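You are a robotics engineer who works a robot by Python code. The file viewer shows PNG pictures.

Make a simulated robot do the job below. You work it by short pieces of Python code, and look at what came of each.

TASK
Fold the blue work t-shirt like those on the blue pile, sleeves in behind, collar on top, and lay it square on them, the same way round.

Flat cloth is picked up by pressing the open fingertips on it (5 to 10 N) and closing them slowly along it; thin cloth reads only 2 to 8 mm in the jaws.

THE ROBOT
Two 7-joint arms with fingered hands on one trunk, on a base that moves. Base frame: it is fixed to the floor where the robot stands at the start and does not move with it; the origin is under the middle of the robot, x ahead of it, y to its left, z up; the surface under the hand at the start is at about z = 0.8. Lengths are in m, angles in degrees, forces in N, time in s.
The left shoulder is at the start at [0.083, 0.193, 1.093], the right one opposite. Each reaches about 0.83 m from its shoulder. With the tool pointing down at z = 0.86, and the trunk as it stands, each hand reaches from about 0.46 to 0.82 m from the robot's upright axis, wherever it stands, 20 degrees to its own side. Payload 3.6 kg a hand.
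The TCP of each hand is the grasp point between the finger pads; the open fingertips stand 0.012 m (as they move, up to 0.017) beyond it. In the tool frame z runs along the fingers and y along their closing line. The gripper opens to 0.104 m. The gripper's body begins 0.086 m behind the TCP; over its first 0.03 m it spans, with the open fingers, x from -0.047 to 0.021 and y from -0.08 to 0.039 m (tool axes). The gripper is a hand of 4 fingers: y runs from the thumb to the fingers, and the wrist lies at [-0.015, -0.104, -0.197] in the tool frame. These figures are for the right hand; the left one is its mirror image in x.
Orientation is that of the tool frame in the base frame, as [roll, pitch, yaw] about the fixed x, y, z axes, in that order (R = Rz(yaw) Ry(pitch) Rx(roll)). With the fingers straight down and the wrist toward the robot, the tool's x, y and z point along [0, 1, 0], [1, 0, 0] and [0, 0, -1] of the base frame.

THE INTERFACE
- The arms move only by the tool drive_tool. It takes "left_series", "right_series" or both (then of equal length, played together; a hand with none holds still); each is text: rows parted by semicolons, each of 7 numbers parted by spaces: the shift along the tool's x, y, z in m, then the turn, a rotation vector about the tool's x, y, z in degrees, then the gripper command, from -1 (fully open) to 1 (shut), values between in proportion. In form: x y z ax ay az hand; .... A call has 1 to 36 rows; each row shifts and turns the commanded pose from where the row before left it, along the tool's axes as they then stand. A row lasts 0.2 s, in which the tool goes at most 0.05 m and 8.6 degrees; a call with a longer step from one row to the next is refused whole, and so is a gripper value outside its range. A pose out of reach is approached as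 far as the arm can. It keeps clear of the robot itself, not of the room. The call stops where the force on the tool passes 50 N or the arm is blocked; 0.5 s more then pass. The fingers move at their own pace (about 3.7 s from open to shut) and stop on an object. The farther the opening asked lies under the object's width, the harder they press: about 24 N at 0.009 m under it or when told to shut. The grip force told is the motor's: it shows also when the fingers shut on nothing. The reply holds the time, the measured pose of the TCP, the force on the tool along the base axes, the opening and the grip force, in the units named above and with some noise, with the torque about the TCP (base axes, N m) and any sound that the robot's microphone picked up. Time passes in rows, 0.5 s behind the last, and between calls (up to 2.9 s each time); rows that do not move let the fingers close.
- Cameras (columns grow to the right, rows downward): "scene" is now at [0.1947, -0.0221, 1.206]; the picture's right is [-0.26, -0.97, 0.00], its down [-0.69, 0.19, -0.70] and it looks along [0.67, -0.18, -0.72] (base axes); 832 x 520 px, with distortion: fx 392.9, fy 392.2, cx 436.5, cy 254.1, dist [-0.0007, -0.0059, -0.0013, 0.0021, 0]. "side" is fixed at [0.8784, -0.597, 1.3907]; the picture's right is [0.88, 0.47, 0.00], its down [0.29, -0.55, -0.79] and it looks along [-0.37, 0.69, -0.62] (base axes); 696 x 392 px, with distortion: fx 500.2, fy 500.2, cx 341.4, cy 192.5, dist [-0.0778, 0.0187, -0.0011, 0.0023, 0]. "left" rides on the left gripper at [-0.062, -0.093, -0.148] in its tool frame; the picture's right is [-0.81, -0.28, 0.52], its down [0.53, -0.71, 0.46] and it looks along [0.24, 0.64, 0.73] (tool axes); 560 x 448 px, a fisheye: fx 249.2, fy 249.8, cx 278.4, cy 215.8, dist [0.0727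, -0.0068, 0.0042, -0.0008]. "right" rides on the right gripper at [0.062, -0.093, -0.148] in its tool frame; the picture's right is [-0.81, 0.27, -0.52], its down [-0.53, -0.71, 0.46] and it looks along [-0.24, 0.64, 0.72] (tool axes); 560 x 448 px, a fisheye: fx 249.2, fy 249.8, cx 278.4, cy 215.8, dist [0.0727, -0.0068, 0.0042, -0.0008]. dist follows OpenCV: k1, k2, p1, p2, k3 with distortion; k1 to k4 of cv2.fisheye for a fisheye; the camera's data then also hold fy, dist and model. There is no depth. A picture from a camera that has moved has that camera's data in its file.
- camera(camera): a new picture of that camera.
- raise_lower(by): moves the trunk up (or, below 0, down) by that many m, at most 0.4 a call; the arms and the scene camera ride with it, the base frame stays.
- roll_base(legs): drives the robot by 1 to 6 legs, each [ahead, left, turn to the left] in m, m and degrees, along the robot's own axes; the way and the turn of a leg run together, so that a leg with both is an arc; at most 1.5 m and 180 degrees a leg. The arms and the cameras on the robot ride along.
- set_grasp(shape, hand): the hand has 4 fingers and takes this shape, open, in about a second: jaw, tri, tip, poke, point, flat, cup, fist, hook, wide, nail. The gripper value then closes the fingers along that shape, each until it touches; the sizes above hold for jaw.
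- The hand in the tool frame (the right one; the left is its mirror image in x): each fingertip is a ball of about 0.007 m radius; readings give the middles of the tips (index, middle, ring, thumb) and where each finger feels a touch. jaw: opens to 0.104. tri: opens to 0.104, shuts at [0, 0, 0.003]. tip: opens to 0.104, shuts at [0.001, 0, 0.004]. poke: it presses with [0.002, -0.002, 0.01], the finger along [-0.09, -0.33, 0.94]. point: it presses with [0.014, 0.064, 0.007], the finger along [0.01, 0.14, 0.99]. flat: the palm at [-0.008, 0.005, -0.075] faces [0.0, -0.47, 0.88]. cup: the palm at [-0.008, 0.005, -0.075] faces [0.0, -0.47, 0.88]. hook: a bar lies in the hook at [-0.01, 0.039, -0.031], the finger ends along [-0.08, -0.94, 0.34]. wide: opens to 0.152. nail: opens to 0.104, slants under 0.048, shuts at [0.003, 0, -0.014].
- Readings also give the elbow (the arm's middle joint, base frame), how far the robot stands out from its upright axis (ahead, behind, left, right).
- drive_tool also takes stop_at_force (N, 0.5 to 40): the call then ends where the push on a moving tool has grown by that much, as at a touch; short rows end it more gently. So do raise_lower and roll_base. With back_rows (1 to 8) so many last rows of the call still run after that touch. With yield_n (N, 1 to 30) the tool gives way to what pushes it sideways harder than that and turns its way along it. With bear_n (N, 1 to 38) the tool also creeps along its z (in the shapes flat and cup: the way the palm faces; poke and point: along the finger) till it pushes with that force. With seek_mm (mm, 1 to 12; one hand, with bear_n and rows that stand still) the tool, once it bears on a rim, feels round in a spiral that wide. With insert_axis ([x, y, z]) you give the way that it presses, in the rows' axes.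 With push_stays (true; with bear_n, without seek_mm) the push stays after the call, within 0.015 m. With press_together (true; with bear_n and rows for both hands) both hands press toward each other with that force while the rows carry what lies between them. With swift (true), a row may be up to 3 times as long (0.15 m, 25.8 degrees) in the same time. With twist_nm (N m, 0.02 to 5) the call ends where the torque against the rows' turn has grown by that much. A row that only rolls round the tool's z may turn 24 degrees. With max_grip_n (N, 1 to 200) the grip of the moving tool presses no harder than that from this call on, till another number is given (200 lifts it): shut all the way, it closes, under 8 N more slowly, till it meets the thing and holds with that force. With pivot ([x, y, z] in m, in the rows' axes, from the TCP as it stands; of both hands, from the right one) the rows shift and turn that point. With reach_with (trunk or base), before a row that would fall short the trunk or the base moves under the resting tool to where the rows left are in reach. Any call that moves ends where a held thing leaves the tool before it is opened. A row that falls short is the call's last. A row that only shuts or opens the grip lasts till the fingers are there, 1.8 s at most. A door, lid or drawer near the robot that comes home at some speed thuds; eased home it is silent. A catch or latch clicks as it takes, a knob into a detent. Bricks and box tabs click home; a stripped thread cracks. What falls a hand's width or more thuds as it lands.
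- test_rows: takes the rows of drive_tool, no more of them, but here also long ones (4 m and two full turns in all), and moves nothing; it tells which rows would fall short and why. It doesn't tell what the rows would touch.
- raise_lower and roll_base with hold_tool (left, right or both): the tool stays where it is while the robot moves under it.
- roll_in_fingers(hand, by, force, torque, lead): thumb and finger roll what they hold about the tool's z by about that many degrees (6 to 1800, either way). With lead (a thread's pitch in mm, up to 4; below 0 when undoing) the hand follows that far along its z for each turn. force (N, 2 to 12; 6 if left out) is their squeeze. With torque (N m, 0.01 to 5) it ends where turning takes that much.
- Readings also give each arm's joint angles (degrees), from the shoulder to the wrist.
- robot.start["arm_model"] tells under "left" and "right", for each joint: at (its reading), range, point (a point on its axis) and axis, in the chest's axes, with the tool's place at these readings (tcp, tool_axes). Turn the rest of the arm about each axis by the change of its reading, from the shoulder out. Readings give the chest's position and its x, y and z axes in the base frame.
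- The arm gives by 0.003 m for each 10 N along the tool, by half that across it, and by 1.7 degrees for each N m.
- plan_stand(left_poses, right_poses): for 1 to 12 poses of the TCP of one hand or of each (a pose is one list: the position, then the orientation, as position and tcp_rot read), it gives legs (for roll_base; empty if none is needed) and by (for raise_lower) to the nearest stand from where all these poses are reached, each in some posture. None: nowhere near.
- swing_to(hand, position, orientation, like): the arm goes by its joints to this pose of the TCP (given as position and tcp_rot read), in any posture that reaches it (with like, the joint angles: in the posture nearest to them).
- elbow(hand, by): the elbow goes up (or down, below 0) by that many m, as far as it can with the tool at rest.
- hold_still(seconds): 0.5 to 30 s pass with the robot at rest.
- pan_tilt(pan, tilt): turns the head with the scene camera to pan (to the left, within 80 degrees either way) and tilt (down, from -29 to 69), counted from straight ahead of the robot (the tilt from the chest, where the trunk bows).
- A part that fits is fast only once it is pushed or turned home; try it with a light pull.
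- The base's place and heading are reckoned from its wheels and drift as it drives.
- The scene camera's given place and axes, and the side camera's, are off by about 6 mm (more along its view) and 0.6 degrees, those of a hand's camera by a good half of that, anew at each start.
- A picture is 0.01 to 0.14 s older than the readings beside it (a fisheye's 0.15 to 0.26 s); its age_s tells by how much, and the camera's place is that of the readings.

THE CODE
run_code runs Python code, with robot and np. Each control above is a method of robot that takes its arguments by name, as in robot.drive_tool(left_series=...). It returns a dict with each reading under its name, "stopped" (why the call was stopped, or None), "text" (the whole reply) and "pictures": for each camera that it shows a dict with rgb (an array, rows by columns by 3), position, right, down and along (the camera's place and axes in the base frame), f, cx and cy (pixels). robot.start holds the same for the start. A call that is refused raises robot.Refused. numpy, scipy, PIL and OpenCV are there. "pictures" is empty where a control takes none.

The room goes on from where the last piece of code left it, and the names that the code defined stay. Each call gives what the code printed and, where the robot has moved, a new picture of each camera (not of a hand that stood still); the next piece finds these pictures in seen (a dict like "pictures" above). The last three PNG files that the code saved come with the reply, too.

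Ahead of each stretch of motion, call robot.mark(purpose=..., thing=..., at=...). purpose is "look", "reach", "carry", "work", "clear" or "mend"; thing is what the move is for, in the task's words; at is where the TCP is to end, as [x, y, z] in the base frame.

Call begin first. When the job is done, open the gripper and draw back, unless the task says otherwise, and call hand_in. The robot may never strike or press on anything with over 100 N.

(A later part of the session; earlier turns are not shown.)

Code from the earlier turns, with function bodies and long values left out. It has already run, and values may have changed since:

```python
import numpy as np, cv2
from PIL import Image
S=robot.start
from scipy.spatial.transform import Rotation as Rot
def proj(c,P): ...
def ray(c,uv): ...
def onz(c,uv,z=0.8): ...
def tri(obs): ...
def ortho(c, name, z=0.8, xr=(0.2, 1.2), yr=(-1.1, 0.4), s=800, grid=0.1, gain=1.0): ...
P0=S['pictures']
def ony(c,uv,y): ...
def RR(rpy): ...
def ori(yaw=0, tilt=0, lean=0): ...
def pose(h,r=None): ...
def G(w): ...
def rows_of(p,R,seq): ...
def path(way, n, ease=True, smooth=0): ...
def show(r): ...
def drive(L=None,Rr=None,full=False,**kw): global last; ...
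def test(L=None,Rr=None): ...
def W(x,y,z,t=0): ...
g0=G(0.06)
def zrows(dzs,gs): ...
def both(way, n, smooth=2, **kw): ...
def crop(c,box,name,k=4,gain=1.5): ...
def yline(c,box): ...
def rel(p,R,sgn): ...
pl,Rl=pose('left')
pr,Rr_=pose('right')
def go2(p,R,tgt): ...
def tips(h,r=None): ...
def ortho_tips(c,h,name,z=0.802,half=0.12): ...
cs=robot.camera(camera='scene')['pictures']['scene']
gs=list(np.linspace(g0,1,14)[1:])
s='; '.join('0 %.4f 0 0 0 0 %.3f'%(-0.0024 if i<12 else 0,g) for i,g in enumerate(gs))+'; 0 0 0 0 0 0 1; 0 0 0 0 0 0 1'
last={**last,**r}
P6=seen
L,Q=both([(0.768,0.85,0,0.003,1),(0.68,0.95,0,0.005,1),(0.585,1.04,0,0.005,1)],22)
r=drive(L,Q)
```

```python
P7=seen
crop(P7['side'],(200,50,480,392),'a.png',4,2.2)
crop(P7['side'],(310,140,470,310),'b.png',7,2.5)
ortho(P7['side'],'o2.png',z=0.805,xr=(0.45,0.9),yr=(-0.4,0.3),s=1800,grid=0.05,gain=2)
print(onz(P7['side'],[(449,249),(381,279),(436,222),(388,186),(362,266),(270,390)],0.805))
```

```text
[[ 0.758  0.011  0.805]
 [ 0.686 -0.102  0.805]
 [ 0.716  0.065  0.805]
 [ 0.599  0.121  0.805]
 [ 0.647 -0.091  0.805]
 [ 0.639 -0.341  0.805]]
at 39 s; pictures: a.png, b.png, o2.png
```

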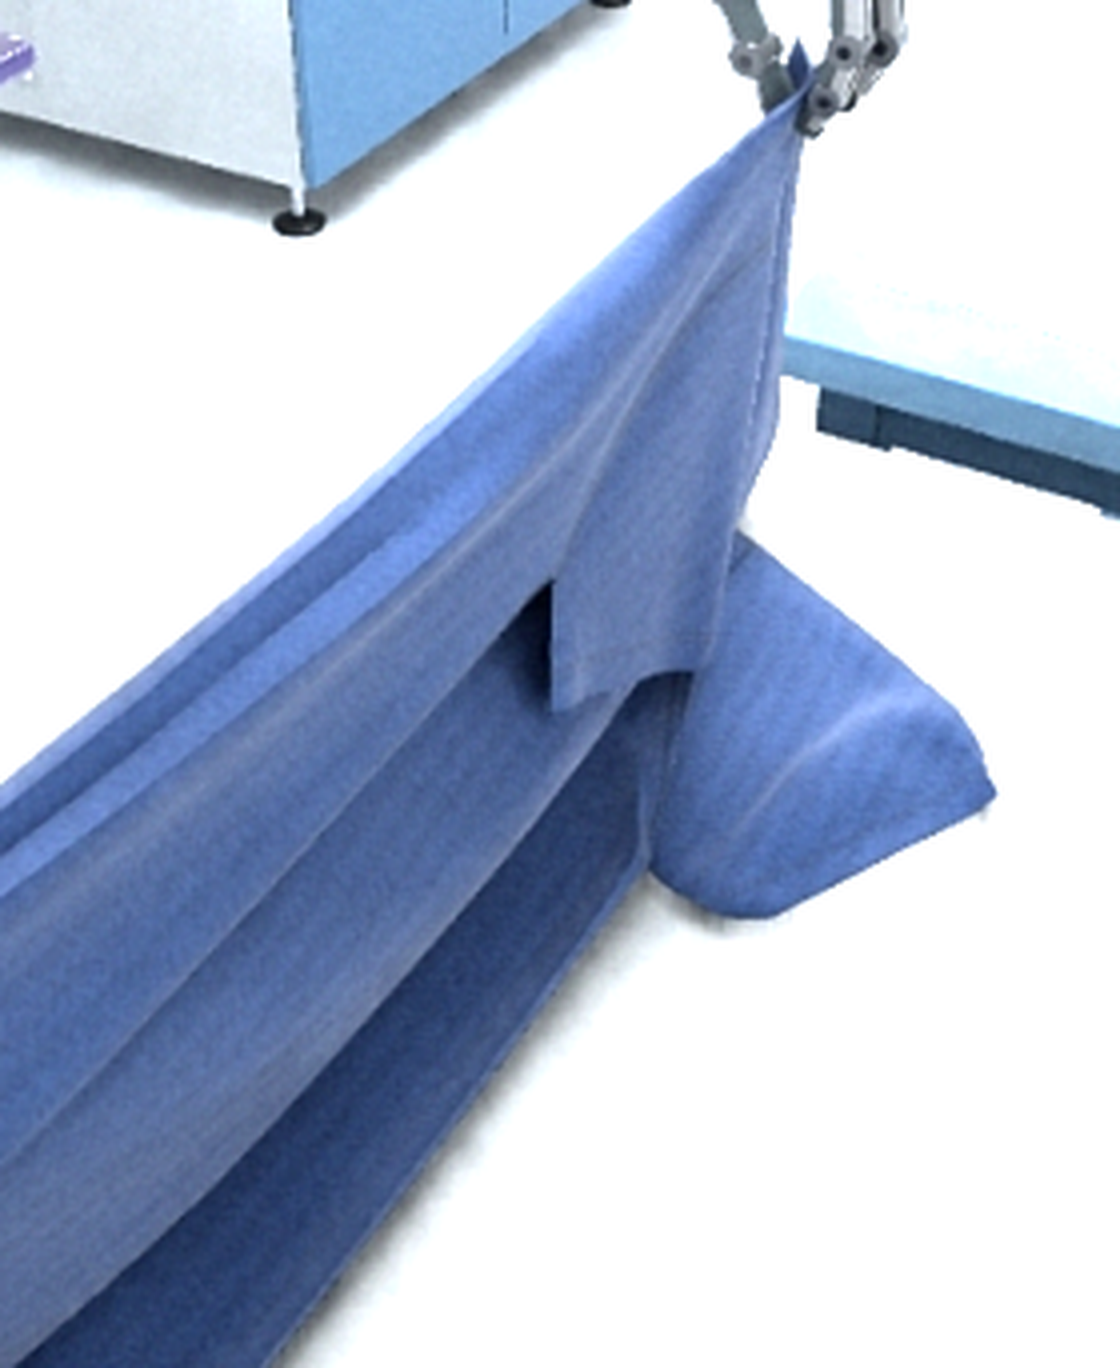

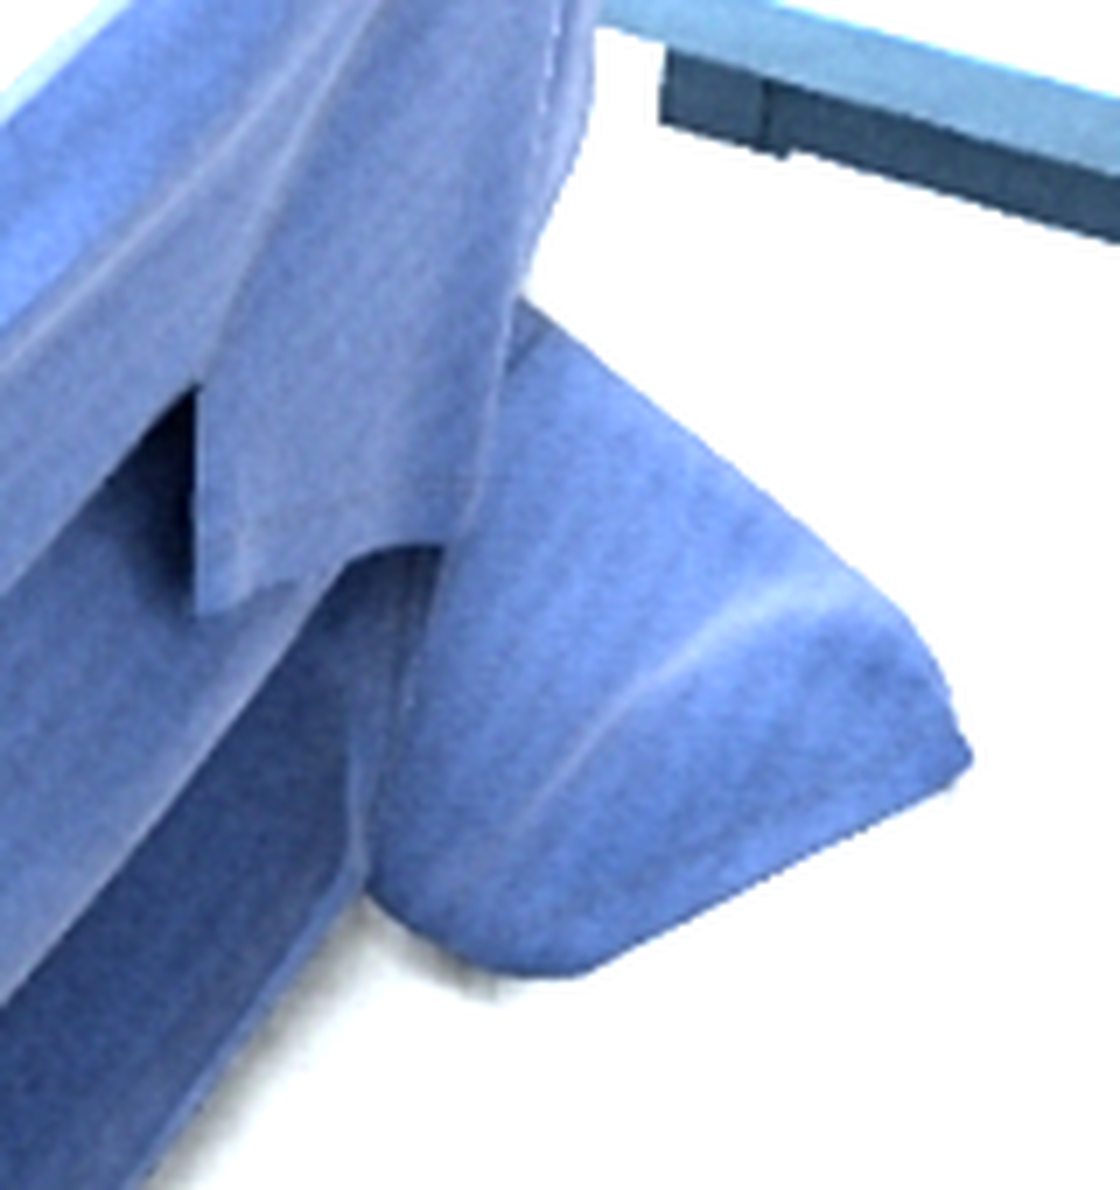

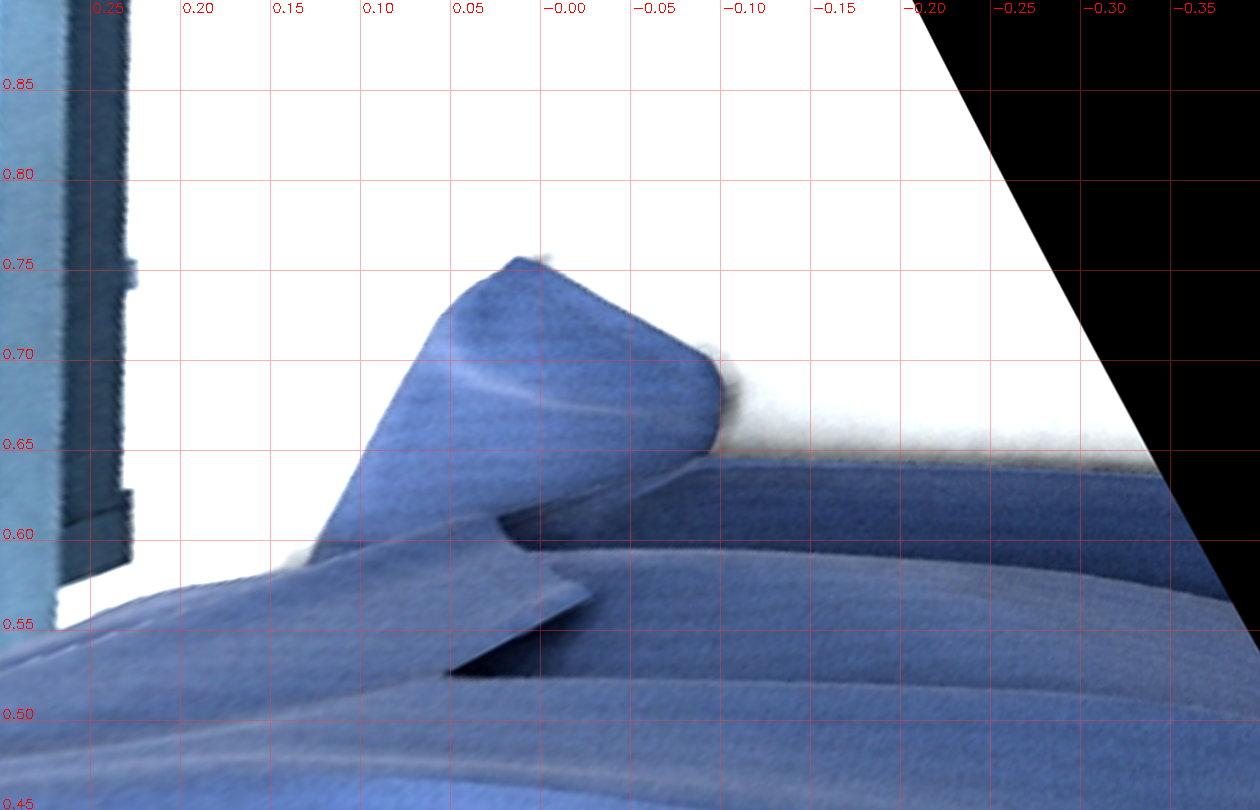

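```python
robot.mark(purpose="work",thing="fold the far side and sleeve in behind",at=[0.792,0.135,0.828])
L,Q=both([(0.605,1.018,-4,0.006,1),(0.685,0.925,-12,0.006,1),(0.735,0.878,-14,0.006,1),(0.77,0.848,-14,0.006,1),(0.788,0.828,-14,0.006,1)],26)
t=test(L,Q)
if 'every row is in reach' in t['text']: r=drive(L,Q)
```

```text
every row is in reach
left fingertips at the last pose, as now bent (base frame): [[0.805, 0.132, 0.821], [0.801, 0.146, 0.823], [0.797, 0.163, 0.826], [0.792, 0.134, 0.829]]
right fingertips at the last pose, as now bent (base frame): [[0.795, -0.458, 0.82], [0.794, -0.476, 0.821], [0.791, -0.492, 0.826], [0.781, -0.462, 0.828]]
t 45.1 stopped: None base [0.1173, -0.1621, 0.3] chest [0.1841, -0.1602, 1.1037]
left [0.7915, 0.1352, 0.8289] [-166.1, -0.3, 89.9] F [0.0, -1.0, -0.1] w 0.0063 gf 23.8 elb [0.454, 0.204, 1.027] q [105.7, 37.7, -63.7, 58.5, 63.4, -73.6, 16.9]
right [0.7839, -0.4643, 0.8277] [-165.9, -0.4, 90.2] F [-0.1, 0.7, -0.1] w 0.0067 gf 23.5 elb [0.46, -0.524, 1.138] q [-42.8, 142.4, 48.9, 61.2, 109.9, -46.3, 18.3]
at 45 s; pictures: scene, right, left, side
```

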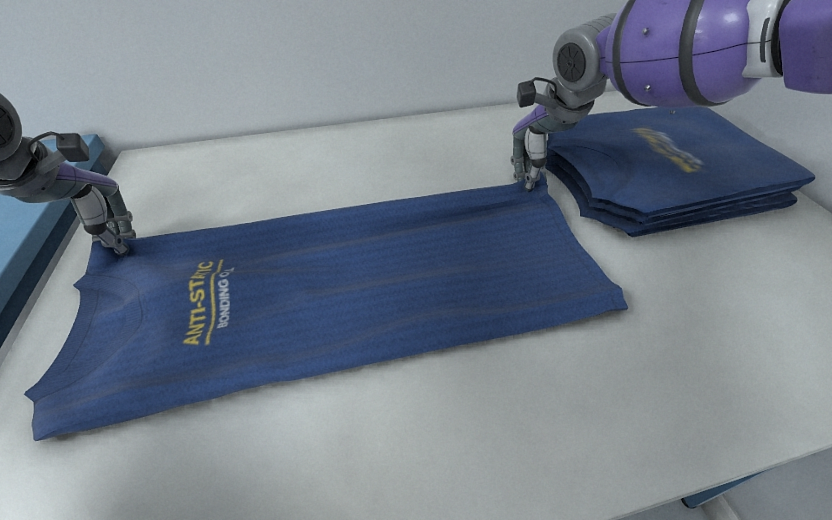

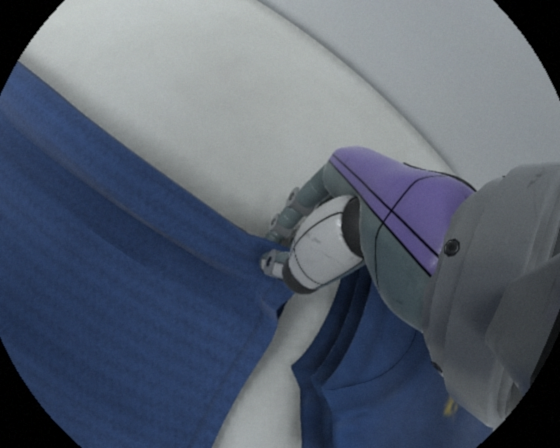

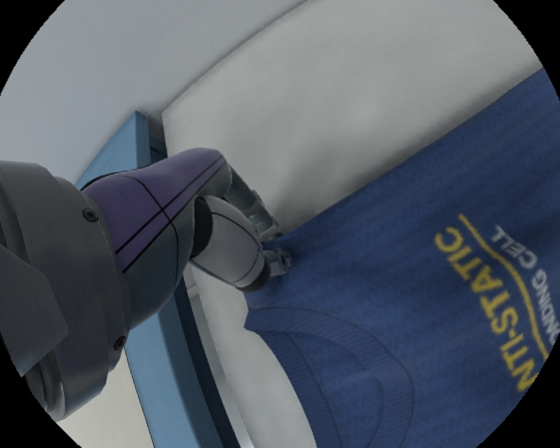

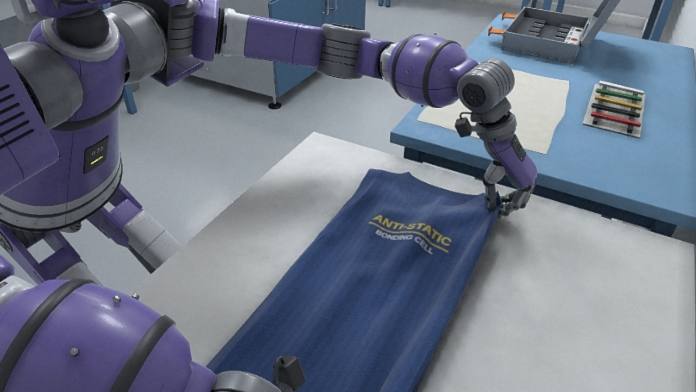

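```python
P8=seen
ortho(P8['scene'],'o1.png',z=0.812,xr=(0.45,0.95),yr=(-0.6,0.3),s=1400,grid=0.05,gain=1.5)
ortho(P8['side'],'o2.png',z=0.812,xr=(0.45,0.95),yr=(-0.6,0.3),s=1400,grid=0.05,gain=1.6)
crop(P8['side'],(200,150,540,392),'a.png',4,2.0)
def line3d(cs,cd):
    # yellow line heights by matching print letters is done by hand below
    pass
for a,b in [((207,345),(371,222)),((222,260),(445,254)),((211,298),(412,232))]:
    print(tri([(P8['scene'],a),(P8['side'],b)]))
```

```text
(array([0.615, 0.014, 0.805]), [np.float64(1.4), np.float64(0.9)])
(array([0.756, 0.01 , 0.8  ]), [np.float64(4.6), np.float64(3.6)])
(array([0.688, 0.02 , 0.805]), [np.float64(0.4), np.float64(0.2)])
at 45 s; pictures: o1.png, o2.png, a.png
```

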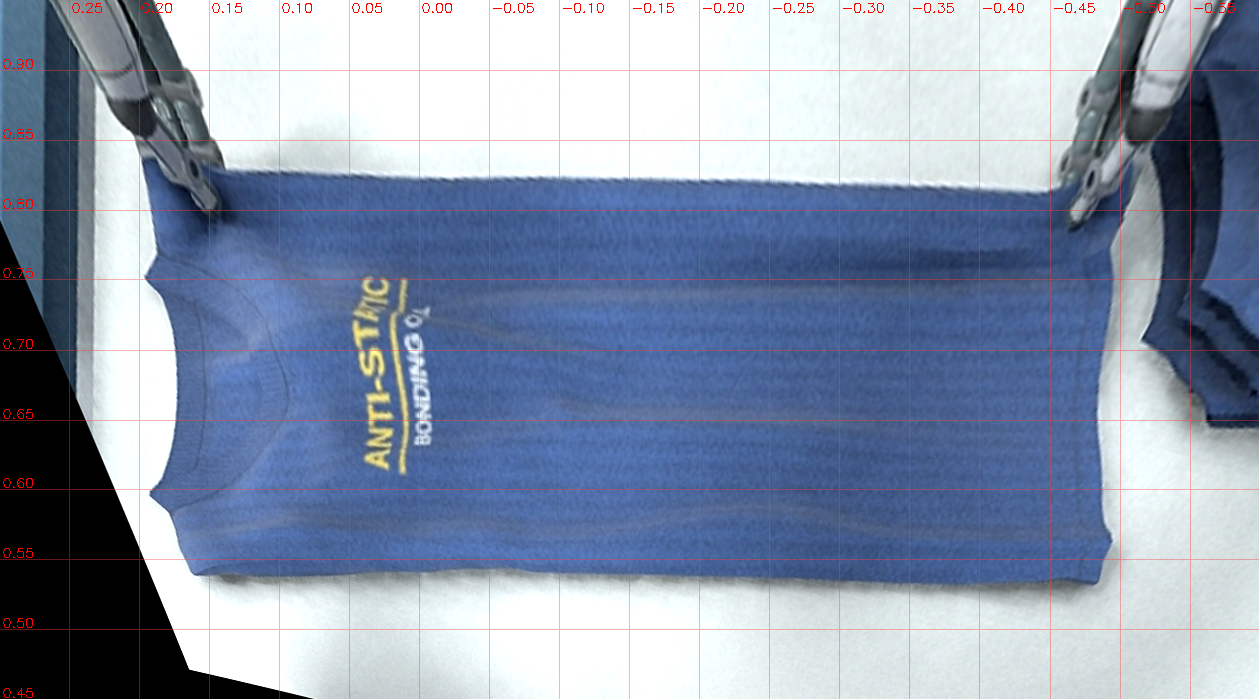

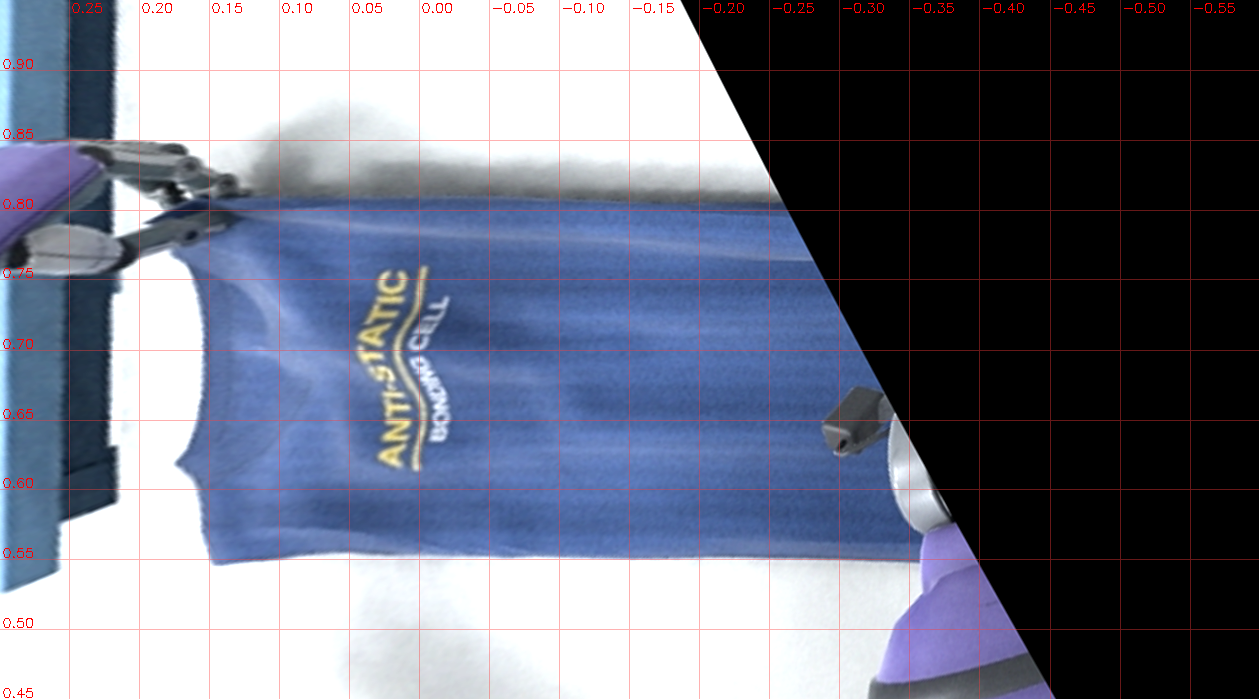

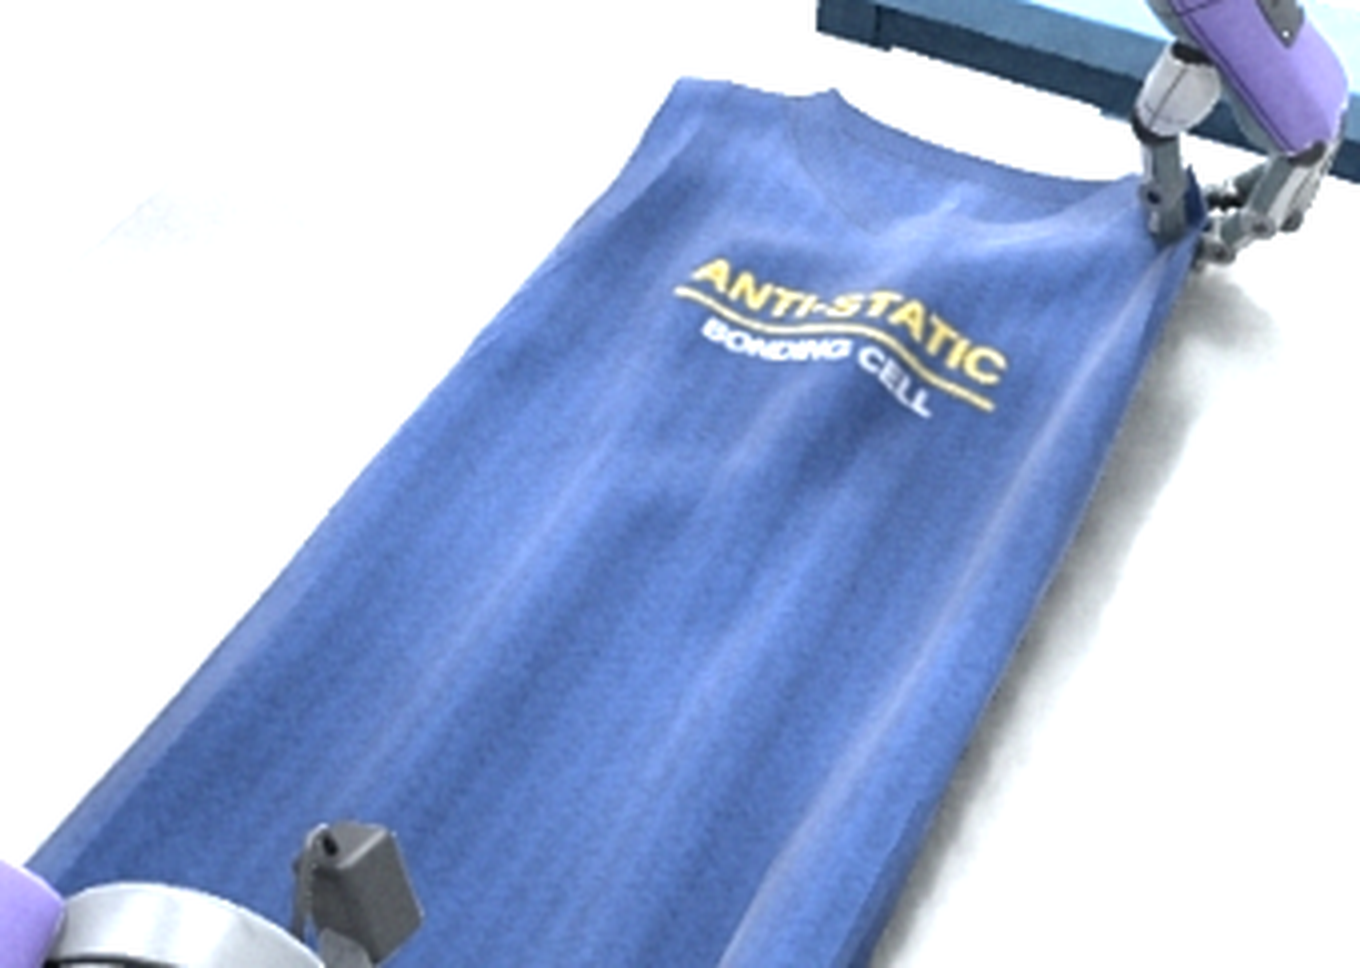

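```python
AM=S['arm_model']
def fk(h,q):
    m=AM[h];R=np.eye(3);t=np.zeros(3);pts=[]
    for i in range(7):
        a=np.array(m['axis'][i]);a=a/np.linalg.norm(a);p=np.array(m['point'][i])
        pts.append(R@p+t)
        Ri=cv2.Rodrigues(a*np.radians(q[i]-m['at'][i]))[0]
        t=t+R@(p-Ri@p);R=R@Ri
    return R@np.array(m['tcp'])+t,R@np.array(m['tool_axes']).T,np.array(pts)
Cp=np.array(last['chest position']);Ca=np.array(last['chest axes']).T
for h in('left','right'):
    p,R,pts=fk(h,last[h+'_joint angles']);print(Cp+Ca@p,last[h+'_position'],Rot.from_matrix(Ca@R).as_euler('xyz',degrees=True),Cp+Ca@pts[3],last[h+'_elbow'],'wrist in tool',R.T@(pts[5]-p),R.T@(pts[6]-p))
# waist ring
print('ring',ony(P0['side'],[(73,130),(9,120),(138,125)],0.0), ony(P8['side'],[(60,200),(121,180),(60,228)],-0.16))
WR={'left':np.array([0.015,-0.104,-0.197]),'right':np.array([-0.015,-0.104,-0.197])}
for h in WR:
    p,R,pts=fk(h,last[h+'_joint angles']);WR[h]=R.T@(pts[5]-p)
def shoulder(h,b):
    Rz=Rot.from_euler('z',b[2],degrees=True);return np.array([b[0],b[1],0])+Rz.apply([0.088,0.1926*(1 if h=='left' else -1),1.093])
def dist(h,b,p,R): return np.linalg.norm(np.array(p)+R.apply(WR[h])-shoulder(h,b))
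best=[]
for yaw in(-90,-80,-70):
  best=[]
  for th in range(-70,1,10):
    for bx in(0.17,0.2,0.23):
      for by in np.arange(-0.55,-0.14,0.05):
        b=(bx,by,th);d=[]
        for y,z,t in[(-0.50,1.24,40),(-0.7,1.04,35),(-0.87,0.875,25)]:
            d+=[dist('left',b,(0.90,y,z),ori(yaw,t)),dist('right',b,(0.688,y,z),ori(yaw,t))]
        best.append((round(max(d),3),b,np.round(d,2).tolist()))
  for bx in(0.17,0.2,0.23):
    print(yaw,[ (x[0],np.round(x[1],2).tolist(),x[2]) for x in sorted([k for k in best if k[1][0]==bx],key=lambda k:k[0])[:2]])
```

```text
[0.791 0.135 0.828] [0.7915, 0.1352, 0.8289] [-166.03    -0.276   89.924] [0.454 0.204 1.027] [0.454, 0.204, 1.027] wrist in tool [ 0.015 -0.104 -0.197] [ 0.015 -0.071 -0.153]
[ 0.784 -0.464  0.828] [0.7839, -0.4643, 0.8277] [-165.973   -0.433   90.248] [ 0.46  -0.524  1.138] [0.46, -0.524, 1.138] wrist in tool [-0.015 -0.104 -0.197] [-0.015 -0.071 -0.153]
ring [[-0.175  0.     0.78 ]
 [-0.472  0.     0.731]
 [ 0.076  0.     0.861]] [[-0.044 -0.16   0.726]
 [ 0.201 -0.16   0.866]
 [-0.102 -0.16   0.62 ]]
-90 [(np.float64(0.68), [0.17, -0.4, -40.0], [0.6, 0.68, 0.59, 0.57, 0.68, 0.57]), (np.float64(0.684), [0.17, -0.35, -50.0], [0.59, 0.68, 0.58, 0.6, 0.68, 0.62])]
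-90 [(np.float64(0.656), [0.2, -0.4, -40.0], [0.57, 0.66, 0.56, 0.54, 0.65, 0.54]), (np.float64(0.658), [0.2, -0.35, -50.0], [0.56, 0.66, 0.55, 0.57, 0.65, 0.59])]
-90 [(np.float64(0.632), [0.23, -0.35, -50.0], [0.53, 0.63, 0.53, 0.54, 0.63, 0.56]), (np.float64(0.632), [0.23, -0.4, -40.0], [0.55, 0.63, 0.53, 0.51, 0.63, 0.51])]
-80 [(np.float64(0.652), [0.17, -0.35, -50.0], [0.56, 0.65, 0.55, 0.56, 0.65, 0.59]), (np.float64(0.653), [0.17, -0.4, -40.0], [0.57, 0.65, 0.56, 0.54, 0.65, 0.54])]
-80 [(np.float64(0.629), [0.2, -0.35, -50.0], [0.53, 0.63, 0.52, 0.53, 0.63, 0.56]), (np.float64(0.63), [0.2, -0.4, -40.0], [0.54, 0.62, 0.53, 0.51, 0.63, 0.51])]
-80 [(np.float64(0.606), [0.23, -0.4, -40.0], [0.51, 0.6, 0.5, 0.48, 0.61, 0.49]), (np.float64(0.607), [0.23, -0.35, -50.0], [0.5, 0.6, 0.49, 0.5, 0.61, 0.53])]
-70 [(np.float64(0.632), [0.17, -0.35, -50.0], [0.52, 0.62, 0.52, 0.53, 0.63, 0.57]), (np.float64(0.632), [0.17, -0.4, -40.0], [0.53, 0.62, 0.53, 0.5, 0.63, 0.52])]
-70 [(np.float64(0.609), [0.2, -0.4, -40.0], [0.51, 0.59, 0.5, 0.47, 0.61, 0.49]), (np.float64(0.61), [0.2, -0.35, -50.0], [0.5, 0.59, 0.49, 0.5, 0.61, 0.54])]
-70 [(np.float64(0.587), [0.23, -0.35, -60.0], [0.47, 0.59, 0.45, 0.5, 0.56, 0.55]), (np.float64(0.587), [0.23, -0.4, -40.0], [0.48, 0.57, 0.47, 0.44, 0.59, 0.46])]
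at 45 s; pictures: none, as the robot has not moved
```

```python
def base_now(): return np.array(last['robot x, y, heading'],float)
def emu(b,p,R):
    c=base_now();D=Rot.from_euler('z',c[2]-b[2],degrees=True)
    return np.array([c[0],c[1],0])+D.apply(np.array(p)-[b[0],b[1],0]),D*R
def E(b,p,R,g=1):
    q,Q=emu(b,p,R);return (q,Q,g)
def trial(bA,bB,yp=(-80,-80),yt=(-78,-65),ye=(-68,-75),tt=35,te=28):
    out=[]
    for i,(xa,xb) in enumerate(((0.785,0.90),(0.573,0.688))):
        s=[E(bA,(xa,-0.17,0.90),ori(yp[i])),E(bA,(xa,-0.17,0.813),ori(yp[i])),E(bA,(xa,-0.15,1.0),ori((yp[i]+yt[i])/2,tt/2)),
           E(bB,(xb,-0.52,1.23),ori(yt[i],tt)),E(bB,(xb,-0.63,1.12),ori((2*yt[i]+ye[i])/3,tt)),E(bB,(xb,-0.75,1.0),ori((yt[i]+2*ye[i])/3,(tt+te)/2)),E(bB,(xb,-0.872,0.878),ori(ye[i],te)),E(bB,(xb-0.01,-0.85,0.95),ori(ye[i],te))]
        out.append(s)
    t=robot.test_rows(left_series=rows_of(*pose('left'),out[0]),right_series=rows_of(*pose('right'),out[1]))
    print(bA,bB,[l for l in t['text'].split('\n') if 'fingertips' not in l])
trial((0.15,0.03,-40),(0.24,-0.40,-40))
trial((0.15,0.03,-45),(0.24,-0.39,-45))
trial((0.15,0.03,-40),(0.22,-0.40,-40))
trial((0.15,0.03,-35),(0.22,-0.42,-35))
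```

```text
(0.15, 0.03, -40) (0.24, -0.4, -40) ['right hand would fall short: row 1, 2, 3, 4, 5, 6, 7, 8 (row 1: joint 2 at its end (1 is at the shoulder); short by 0.24 m and 21.0 degrees; another posture of the arm reaches the last pose; with reach_with the robot looks for a place from which the rows are in reach)']
(0.15, 0.03, -45) (0.24, -0.39, -45) ['right hand would fall short: row 1, 2, 3, 4, 5, 6, 7, 8 (row 1: joint 2 at its end (1 is at the shoulder); short by 0.274 m and 20.0 degrees; another posture of the arm reaches the last pose; with reach_with the robot looks for a place from which the rows are in reach)']
(0.15, 0.03, -40) (0.22, -0.4, -40) ['right hand would fall short: row 1, 2, 3, 4, 5, 6, 7, 8 (row 1: joint 2 at its end (1 is at the shoulder); short by 0.24 m and 21.0 degrees; another posture of the arm reaches the last pose; with reach_with the robot looks for a place from which the rows are in reach)']
(0.15, 0.03, -35) (0.22, -0.42, -35) ['right hand would fall short: row 1, 2, 3, 4, 5, 6, 7, 8 (row 1: joint 2 at its end (1 is at the shoulder); short by 0.204 m and 22.0 degrees; another posture of the arm reaches the last pose; with reach_with the robot looks for a place from which the rows are in reach)']
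at 45 s; pictures: scene, side
```

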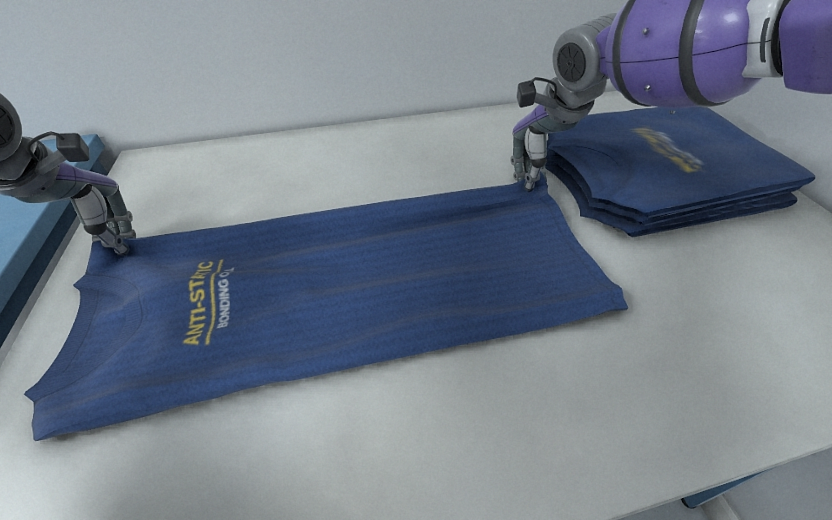

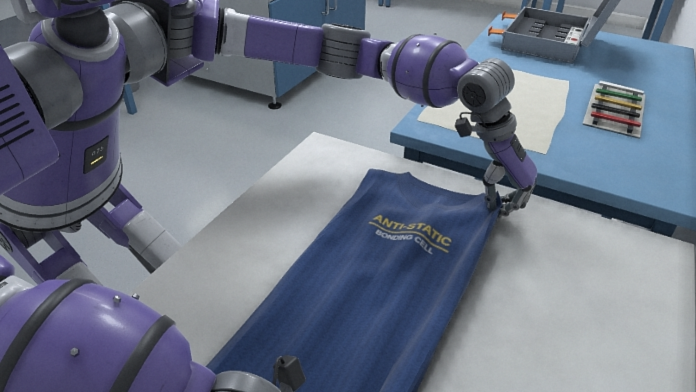

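```python
from scipy.optimize import least_squares
c0=base_now();Rz0=Rot.from_euler('z',c0[2],degrees=True)
CpB=Rz0.inv().apply(Cp-[c0[0],c0[1],0]);CaB=Rz0.inv().as_matrix()@Ca
def chest(b):
    Rz=Rot.from_euler('z',b[2],degrees=True).as_matrix();return np.array([b[0],b[1],0])+Rz@CpB,Rz@CaB
def fkw(h,b,q):
    cp,ca=chest(b);p,R,pts=fk(h,q);return cp+ca@p,ca@R,cp+pts@ca.T
def ik(h,b,p,R,q0,w=0.0005,qref=None):
    rg=np.array(AM[h]['range']);Rm=R.as_matrix();qref=q0 if qref is None else qref
    def f(q):
        pp,RR_,_=fkw(h,b,q)
        return np.r_[(pp-p)*10,Rot.from_matrix(Rm.T@RR_).as_rotvec()*3,w*(q-qref)*0.1]
    s=least_squares(f,np.clip(q0,rg[:,0]+3.1,rg[:,1]-3.1),bounds=(rg[:,0]+3,rg[:,1]-3),x_scale=50)
    return s.x,np.linalg.norm(s.fun[:3])/10,np.degrees(np.linalg.norm(s.fun[3:6])/3)
def keyposes(bA,bB,i,yp=(-80,-80),yt=(-78,-65),ye=(-68,-75),tt=35,te=28):
    xa,xb=((0.785,0.90),(0.573,0.688))[i]
    return [(bA,(xa,-0.17,0.90),ori(yp[i])),(bA,(xa,-0.17,0.813),ori(yp[i])),(bA,(xa,-0.15,1.0),ori((yp[i]+yt[i])/2,tt/2)),
           (bB,(xb,-0.52,1.23),ori(yt[i],tt)),(bB,(xb,-0.63,1.12),ori((2*yt[i]+ye[i])/3,tt)),(bB,(xb,-0.75,1.0),ori((yt[i]+2*ye[i])/3,(tt+te)/2)),(bB,(xb,-0.872,0.878),ori(ye[i],te))]
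for bA,bB in[((0.15,0.03,-40),(0.24,-0.40,-40)),((0.15,0.03,-50),(0.24,-0.37,-50))]:
  for i,h,qs in((0,'left',[np.array(last['left_joint angles'])]),(1,'right',[np.array([110,15,70,70,60,-70,20.]),np.array([110,15,-70,70,60,-70,20.])])):
    for q in qs:
        print(h,bB)
        for b,p,R in keyposes(bA,bB,i):
            q,e,a=ik(h,b,np.array(p),R,q);pts=fkw(h,b,q)[2]
            print('  ',np.round(q),'err %.3f %.1f'%(e,a),'elbow',pts[3],'wrist',pts[5])
```

```text
left (0.24, -0.4, -40)
   [100.  53. -54.  85.  83. -70. -15.] err 0.000 0.0 elbow [0.641 0.178 1.027] wrist [ 0.782 -0.065  1.097]
   [ 91.  52. -56.  83.  81. -60. -19.] err 0.000 0.0 elbow [0.631 0.182 0.995] wrist [ 0.782 -0.065  1.01 ]
   [ 98.  64. -44.  95.  94. -61. -15.] err 0.000 0.0 elbow [0.628 0.235 1.045] wrist [0.769 0.009 1.157]
   [121.  61. -34.  77. 103. -75. -19.] err 0.000 0.0 elbow [ 0.726 -0.207  1.111] wrist [ 0.873 -0.323  1.332]
   [106.  57. -39.  89.  90. -54. -11.] err 0.000 0.0 elbow [ 0.732 -0.233  1.06 ] wrist [ 0.862 -0.434  1.222]
   [101.  40. -48.  80.  70. -44.  -3.] err 0.000 0.0 elbow [ 0.732 -0.319  1.015] wrist [ 0.853 -0.563  1.114]
   [102.  15. -55.  45.  65. -30. -12.] err 0.000 0.0 elbow [ 0.689 -0.451  0.997] wrist [ 0.845 -0.695  1.003]
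right (0.24, -0.4, -40)
   [  55.  -20.  -47.  106.  -41. -112.   62.] err 0.071 14.3 elbow [ 0.27  -0.154  0.836] wrist [ 0.488 -0.105  1.019]
   [  54.  -20.  -49.   97.  -39. -112.   70.] err 0.037 7.4 elbow [ 0.265 -0.149  0.833] wrist [ 0.511 -0.091  0.974]
   [  60.  -20.  -57.  114.  -55. -112.   49.] err 0.084 16.2 elbow [ 0.286 -0.164  0.847] wrist [ 0.45  -0.06   1.061]
   [ 167.  -20.  -84.   73.   63. -112.   99.] err 0.048 8.7 elbow [ 0.422 -0.627  1.292] wrist [ 0.598 -0.399  1.322]
   [ 166.  -14. -101.   91.   73. -112.  119.] err 0.000 0.0 elbow [ 0.415 -0.662  1.292] wrist [ 0.601 -0.451  1.222]
   [ 153.   -3. -116.   99.   63. -103.  128.] err 0.000 0.0 elbow [ 0.418 -0.746  1.238] wrist [ 0.613 -0.572  1.114]
   [ 140.    6. -129.   91.   50.  -88.  129.] err 0.000 0.0 elbow [ 0.409 -0.803  1.164] wrist [ 0.626 -0.697  1.003]
right (0.24, -0.4, -40)
   [ 130.   -9.  -95.   92.   72. -112.  137.] err 0.000 0.0 elbow [ 0.373 -0.304  1.125] wrist [ 0.54  -0.07   1.097]
   [ 121.  -10. -104.   90.   65. -106.  140.] err 0.000 0.0 elbow [ 0.376 -0.299  1.077] wrist [ 0.54 -0.07  1.01]
   [ 153.  -17.  -99.   93.   81. -112.  134.] err 0.000 0.0 elbow [ 0.363 -0.24   1.233] wrist [ 0.511 -0.003  1.157]
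   [ 167.  -20.  -84.   73.   63. -112.   99.] err 0.048 8.7 elbow [ 0.422 -0.627  1.292] wrist [ 0.598 -0.399  1.322]
   [ 166.  -14. -101.   91.   73. -112.  119.] err 0.000 0.0 elbow [ 0.415 -0.662  1.292] wrist [ 0.601 -0.451  1.222]
   [ 153.   -3. -116.   99.   63. -103.  128.] err 0.000 0.0 elbow [ 0.418 -0.746  1.238] wrist [ 0.613 -0.572  1.114]
   [ 140.    6. -129.   91.   50.  -88.  129.] err 0.000 0.0 elbow [ 0.409 -0.803  1.164] wrist [ 0.626 -0.697  1.003]
left (0.24, -0.37, -50)
   [ 96.  72. -55.  93.  90. -63. -13.] err 0.000 0.0 elbow [0.648 0.188 1.053] wrist [ 0.782 -0.065  1.097]
   [ 87.  71. -58.  91.  89. -51. -17.] err 0.000 0.0 elbow [0.643 0.189 1.03 ] wrist [ 0.782 -0.065  1.01 ]
   [ 95.  85. -48. 100. 105. -51. -18.] err 0.000 0.0 elbow [0.623 0.249 1.087] wrist [0.769 0.009 1.157]
   [122.  75. -38.  82. 106. -72. -18.] err 0.000 0.0 elbow [ 0.733 -0.193  1.114] wrist [ 0.873 -0.323  1.332]
   [107.  72. -45.  93.  95. -48.  -8.] err 0.000 0.0 elbow [ 0.74  -0.213  1.081] wrist [ 0.862 -0.434  1.222]
   [101.  54. -53.  85.  71. -39.   4.] err 0.000 0.0 elbow [ 0.75  -0.304  1.035] wrist [ 0.853 -0.563  1.114]
   [101.  28. -60.  52.  63. -28.   0.] err 0.000 0.0 elbow [ 0.713 -0.437  1.001] wrist [ 0.845 -0.695  1.003]
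right (0.24, -0.37, -50)
   [ 126.  -20.  -92.   84.   65. -112.  128.] err 0.003 0.5 elbow [ 0.342 -0.287  1.107] wrist [ 0.537 -0.073  1.098]
   [ 109.  -20.  -94.   81.   48. -112.  126.] err 0.003 0.4 elbow [ 0.337 -0.281  1.024] wrist [ 0.537 -0.073  1.01 ]
   [ 148.  -20.  -92.   93.   72. -112.  128.] err 0.025 3.6 elbow [ 0.326 -0.268  1.211] wrist [ 0.488 -0.033  1.165]
   [ 167.  -20.  -77.   80.   61. -112.   98.] err 0.039 7.6 elbow [ 0.378 -0.624  1.294] wrist [ 0.559 -0.4    1.325]
   [ 159.  -19.  -93.   85.   60. -112.  110.] err 0.000 0.0 elbow [ 0.396 -0.652  1.258] wrist [ 0.601 -0.451  1.222]
   [ 145.   -8. -108.   90.   51. -102.  117.] err 0.000 0.0 elbow [ 0.386 -0.73   1.199] wrist [ 0.613 -0.572  1.114]
   [ 131.   -2. -119.   77.   42.  -85.  117.] err 0.000 0.0 elbow [ 0.373 -0.772  1.123] wrist [ 0.626 -0.697  1.003]
right (0.24, -0.37, -50)
   [ 126.  -20.  -92.   84.   65. -112.  128.] err 0.003 0.5 elbow [ 0.342 -0.287  1.107] wrist [ 0.537 -0.073  1.098]
   [ 109.  -20.  -94.   81.   48. -112.  126.] err 0.003 0.4 elbow [ 0.337 -0.281  1.024] wrist [ 0.537 -0.073  1.01 ]
   [ 148.  -20.  -92.   93.   72. -112.  128.] err 0.025 3.6 elbow [ 0.326 -0.268  1.211] wrist [ 0.488 -0.033  1.165]
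   [ 167.  -20.  -77.   80.   61. -112.   98.] err 0.039 7.6 elbow [ 0.378 -0.624  1.294] wrist [ 0.559 -0.4    1.325]
   [ 159.  -19.  -93.   85.   60. -112.  110.] err 0.000 0.0 elbow [ 0.396 -0.652  1.258] wrist [ 0.601 -0.451  1.222]
   [ 145.   -8. -108.   90.   51. -102.  117.] err 0.000 0.0 elbow [ 0.386 -0.73   1.199] wrist [ 0.613 -0.572  1.114]
   [ 131.   -2. -119.   77.   42.  -85.  117.] err 0.000 0.0 elbow [ 0.373 -0.772  1.123] wrist [ 0.626 -0.697  1.003]
at 45 s; pictures: none, as the robot has not moved
```

```python
def ikfree(h,b,p,q0,yaw0,tilt0,wy=1,wt=0.5,wl=1,m=12):
    rg=np.array(AM[h]['range'])
    def f(x):
        q=x[:7];pp,RR_,pts=fkw(h,b,q);Rm=ori(x[7],x[8],x[9]).as_matrix()
        lim=np.maximum(0,rg[:,0]+m-q)+np.maximum(0,q-rg[:,1]+m)
        return np.r_[(pp-p)*300,Rot.from_matrix(Rm.T@RR_).as_rotvec()*60,lim*0.2,max(0,30-q[3])*0.1,0.01*wy*(x[7]-yaw0),0.01*wt*(x[8]-tilt0),0.01*wl*x[9],0.0005*(q-q0),max(0,-0.80-pts[3][1])*20,max(0,0.95-pts[3][2])*20]
    s=least_squares(f,np.r_[q0,yaw0,tilt0,0],x_scale=30,max_nfev=60)
    pp,RR_,pts=fkw(h,b,s.x[:7])
    return s.x,np.linalg.norm(pp-p),pts
for bB in[(0.24,-0.40,-40),(0.24,-0.43,-30),(0.24,-0.36,-40),(0.24,-0.46,-20)]:
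    print(bB)
    for h,xb,q in(('left',0.90,np.array([100,50,-50,80,80,-60,0.])),('right',0.688,np.array([120,10,-90,90,60,-90,120.]))):
        for nm,p,y0,t0,wt in(('top',(xb,-0.52,1.23),-80,30,0.3),('mid',(xb,-0.70,1.05),-80,30,0.3),('end',(xb,-0.872,0.878),-80,28,1)):
            x,e,pts=ikfree(h,bB,np.array(p),q,y0,t0,wt=wt);q=x[:7]
            print('  ',h,nm,np.round(x[:7]),'yaw/tilt/lean',np.round(x[7:]),'err %.3f'%e,'elb',pts[3])
print('pick')
for bA in[(0.15,0.03,-40),(0.15,-0.03,-30),(0.12,-0.05,-20),(0.15,0.08,-40),(0.117,-0.162,0)]:
    print(bA)
    for h,xa,q in(('left',0.785,np.array([100,50,-50,80,80,-60,0.])),('right',0.573,np.array([120,10,-90,90,60,-90,120.]))):
        x,e,pts=ikfree(h,bA,np.array((xa,-0.17,0.813)),q,-80,0,wt=30,wl=30)
        print('  ',h,np.round(x[:7]),'yaw/tilt/lean',np.round(x[7:]),'err %.3f'%e,'elb',pts[3],'wr',pts[5])
```

```text
(0.24, -0.4, -40)
   left top [124.  57. -33.  72. 100. -83. -21.] yaw/tilt/lean [-80.  31.   0.] err 0.000 elb [ 0.731 -0.227  1.121]
   left mid [105.  44. -42.  77.  87. -57. -19.] yaw/tilt/lean [-80.  29.  -0.] err 0.000 elb [ 0.737 -0.302  1.038]
   left end [104.  10. -44.  30.  86. -37. -49.] yaw/tilt/lean [-78.  29.   1.] err 0.000 elb [ 0.68  -0.474  1.01 ]
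   right top [ 158.   -7.  -71.   54.  115. -103.  114.] yaw/tilt/lean [-81. -46.  15.] err 0.000 elb [ 0.411 -0.708  1.276]
   right mid [ 158.   -4. -106.   86.   83. -103.  120.] yaw/tilt/lean [-79.  14.   1.] err 0.000 elb [ 0.411 -0.727  1.263]
   right end [ 140.    2. -131.   86.   56.  -90.  131.] yaw/tilt/lean [-80.  28.  -0.] err 0.000 elb [ 0.421 -0.788  1.165]
(0.24, -0.43, -30)
   left top [126.  46. -35.  66. 100. -82. -25.] yaw/tilt/lean [-80.  31.   0.] err 0.000 elb [ 0.713 -0.234  1.129]
   left mid [108.  32. -44.  71.  88. -58. -24.] yaw/tilt/lean [-80.  29.  -0.] err 0.000 elb [ 0.718 -0.313  1.041]
   left end [104.   0. -48.  30.  84. -31. -47.] yaw/tilt/lean [-74.  31.   4.] err 0.000 elb [ 0.659 -0.472  1.007]
   right top [ 158.    2.  -75.   61.  122. -103.  123.] yaw/tilt/lean [-82. -50.  11.] err 0.000 elb [ 0.443 -0.75   1.278]
   right mid [ 158.   10. -104.   93.   91. -103.  124.] yaw/tilt/lean [-78.   2.   2.] err 0.000 elb [ 0.429 -0.79   1.266]
   right end [ 142.    6. -135.   91.   64.  -99.  137.] yaw/tilt/lean [-86.  31.  -4.] err 0.000 elb [ 0.472 -0.801  1.173]
(0.24, -0.36, -40)
   left top [125.  53. -36.  71.  97. -80. -19.] yaw/tilt/lean [-80.  31.   0.] err 0.000 elb [ 0.736 -0.212  1.124]
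   left mid [108.  37. -44.  71.  84. -55. -20.] yaw/tilt/lean [-80.  29.  -0.] err 0.000 elb [ 0.737 -0.297  1.044]
   left end [103.   5. -51.  30.  76. -20. -35.] yaw/tilt/lean [-69.  34.   5.] err 0.000 elb [ 0.663 -0.454  1.004]
   right top [ 158.   -3.  -72.   56.  112. -103.  110.] yaw/tilt/lean [-80. -41.  17.] err 0.000 elb [ 0.4   -0.687  1.278]
   right mid [ 158.   -3. -110.   88.   77. -103.  120.] yaw/tilt/lean [-79.  21.   0.] err 0.000 elb [ 0.407 -0.695  1.262]
   right end [ 139.    6. -131.   83.   53.  -86.  127.] yaw/tilt/lean [-80.  28.  -0.] err 0.000 elb [ 0.409 -0.765  1.16 ]
(0.24, -0.46, -20)
   left top [129.  34. -37.  57. 101. -82. -32.] yaw/tilt/lean [-80.  32.   0.] err 0.000 elb [ 0.689 -0.247  1.142]
   left mid [111.  19. -45.  62.  90. -59. -31.] yaw/tilt/lean [-80.  29.  -0.] err 0.000 elb [ 0.695 -0.329  1.049]
   left end [102.  -9. -53.  30.  79. -23. -43.] yaw/tilt/lean [-67.  34.   7.] err 0.000 elb [ 0.634 -0.474  1.002]
   right top [ 158.   11.  -76.   68.  125. -103.  132.] yaw/tilt/lean [-81. -52.   8.] err 0.000 elb [ 0.478 -0.785  1.277]
   right mid [ 158.   13. -134.   59.  152. -103.   71.] yaw/tilt/lean [-59. -58. -14.] err 0.000 elb [ 0.484 -0.804  1.255]
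   right end [ 142.   12. -136.   79.   85. -103.  110.] yaw/tilt/lean [-89.  16. -29.] err 0.000 elb [ 0.519 -0.814  1.173]
pick
(0.15, 0.03, -40)
   left [ 91.  52. -56.  83.  81. -60. -18.] yaw/tilt/lean [-80.  -0.   0.] err 0.000 elb [0.631 0.182 0.995] wr [ 0.782 -0.065  1.01 ]
   right [ 124.  -11. -106.   90.   68. -103.  141.] yaw/tilt/lean [-80.  -0.   0.] err 0.000 elb [ 0.378 -0.297  1.089] wr [ 0.539 -0.07   1.01 ]
(0.15, -0.03, -30)
   left [ 93.  45. -57.  80.  82. -62. -25.] yaw/tilt/lean [-80.  -0.   0.] err 0.000 elb [0.607 0.165 0.988] wr [ 0.781 -0.065  1.01 ]
   right [ 128.  -10. -109.   94.   77. -103.  153.] yaw/tilt/lean [-80.  -0.  -0.] err 0.000 elb [ 0.429 -0.319  1.107] wr [ 0.54 -0.07  1.01]
(0.12, -0.05, -20)
   left [100.  27. -58.  60.  83. -66. -38.] yaw/tilt/lean [-80.   0.   0.] err 0.000 elb [0.561 0.123 0.992] wr [ 0.781 -0.065  1.01 ]
   right [ 128.   -3. -110.   93.   79. -103.  155.] yaw/tilt/lean [-80.  -0.  -0.] err 0.000 elb [ 0.439 -0.322  1.11 ] wr [ 0.54 -0.07  1.01]
(0.15, 0.08, -40)
   left [ 95.  44. -58.  76.  78. -60. -17.] yaw/tilt/lean [-80.   0.   0.] err 0.000 elb [0.635 0.185 0.992] wr [ 0.782 -0.065  1.01 ]
   right [ 122.   -3. -104.   92.   63. -103.  136.] yaw/tilt/lean [-80.  -0.   0.] err 0.000 elb [ 0.358 -0.284  1.08 ] wr [ 0.54 -0.07  1.01]
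(0.117, -0.162, 0)
   left [106.   3. -56.  31.  85. -72. -61.] yaw/tilt/lean [-79.   0.   0.] err 0.000 elb [0.505 0.024 1.019] wr [ 0.78  -0.065  1.01 ]
   right [ 129.    5. -112.  103.   79. -103.  160.] yaw/tilt/lean [-63.  -0.  -0.] err 0.000 elb [ 0.513 -0.353  1.116] wr [ 0.512 -0.084  1.01 ]
at 45 s; pictures: none, as the robot has not moved
```

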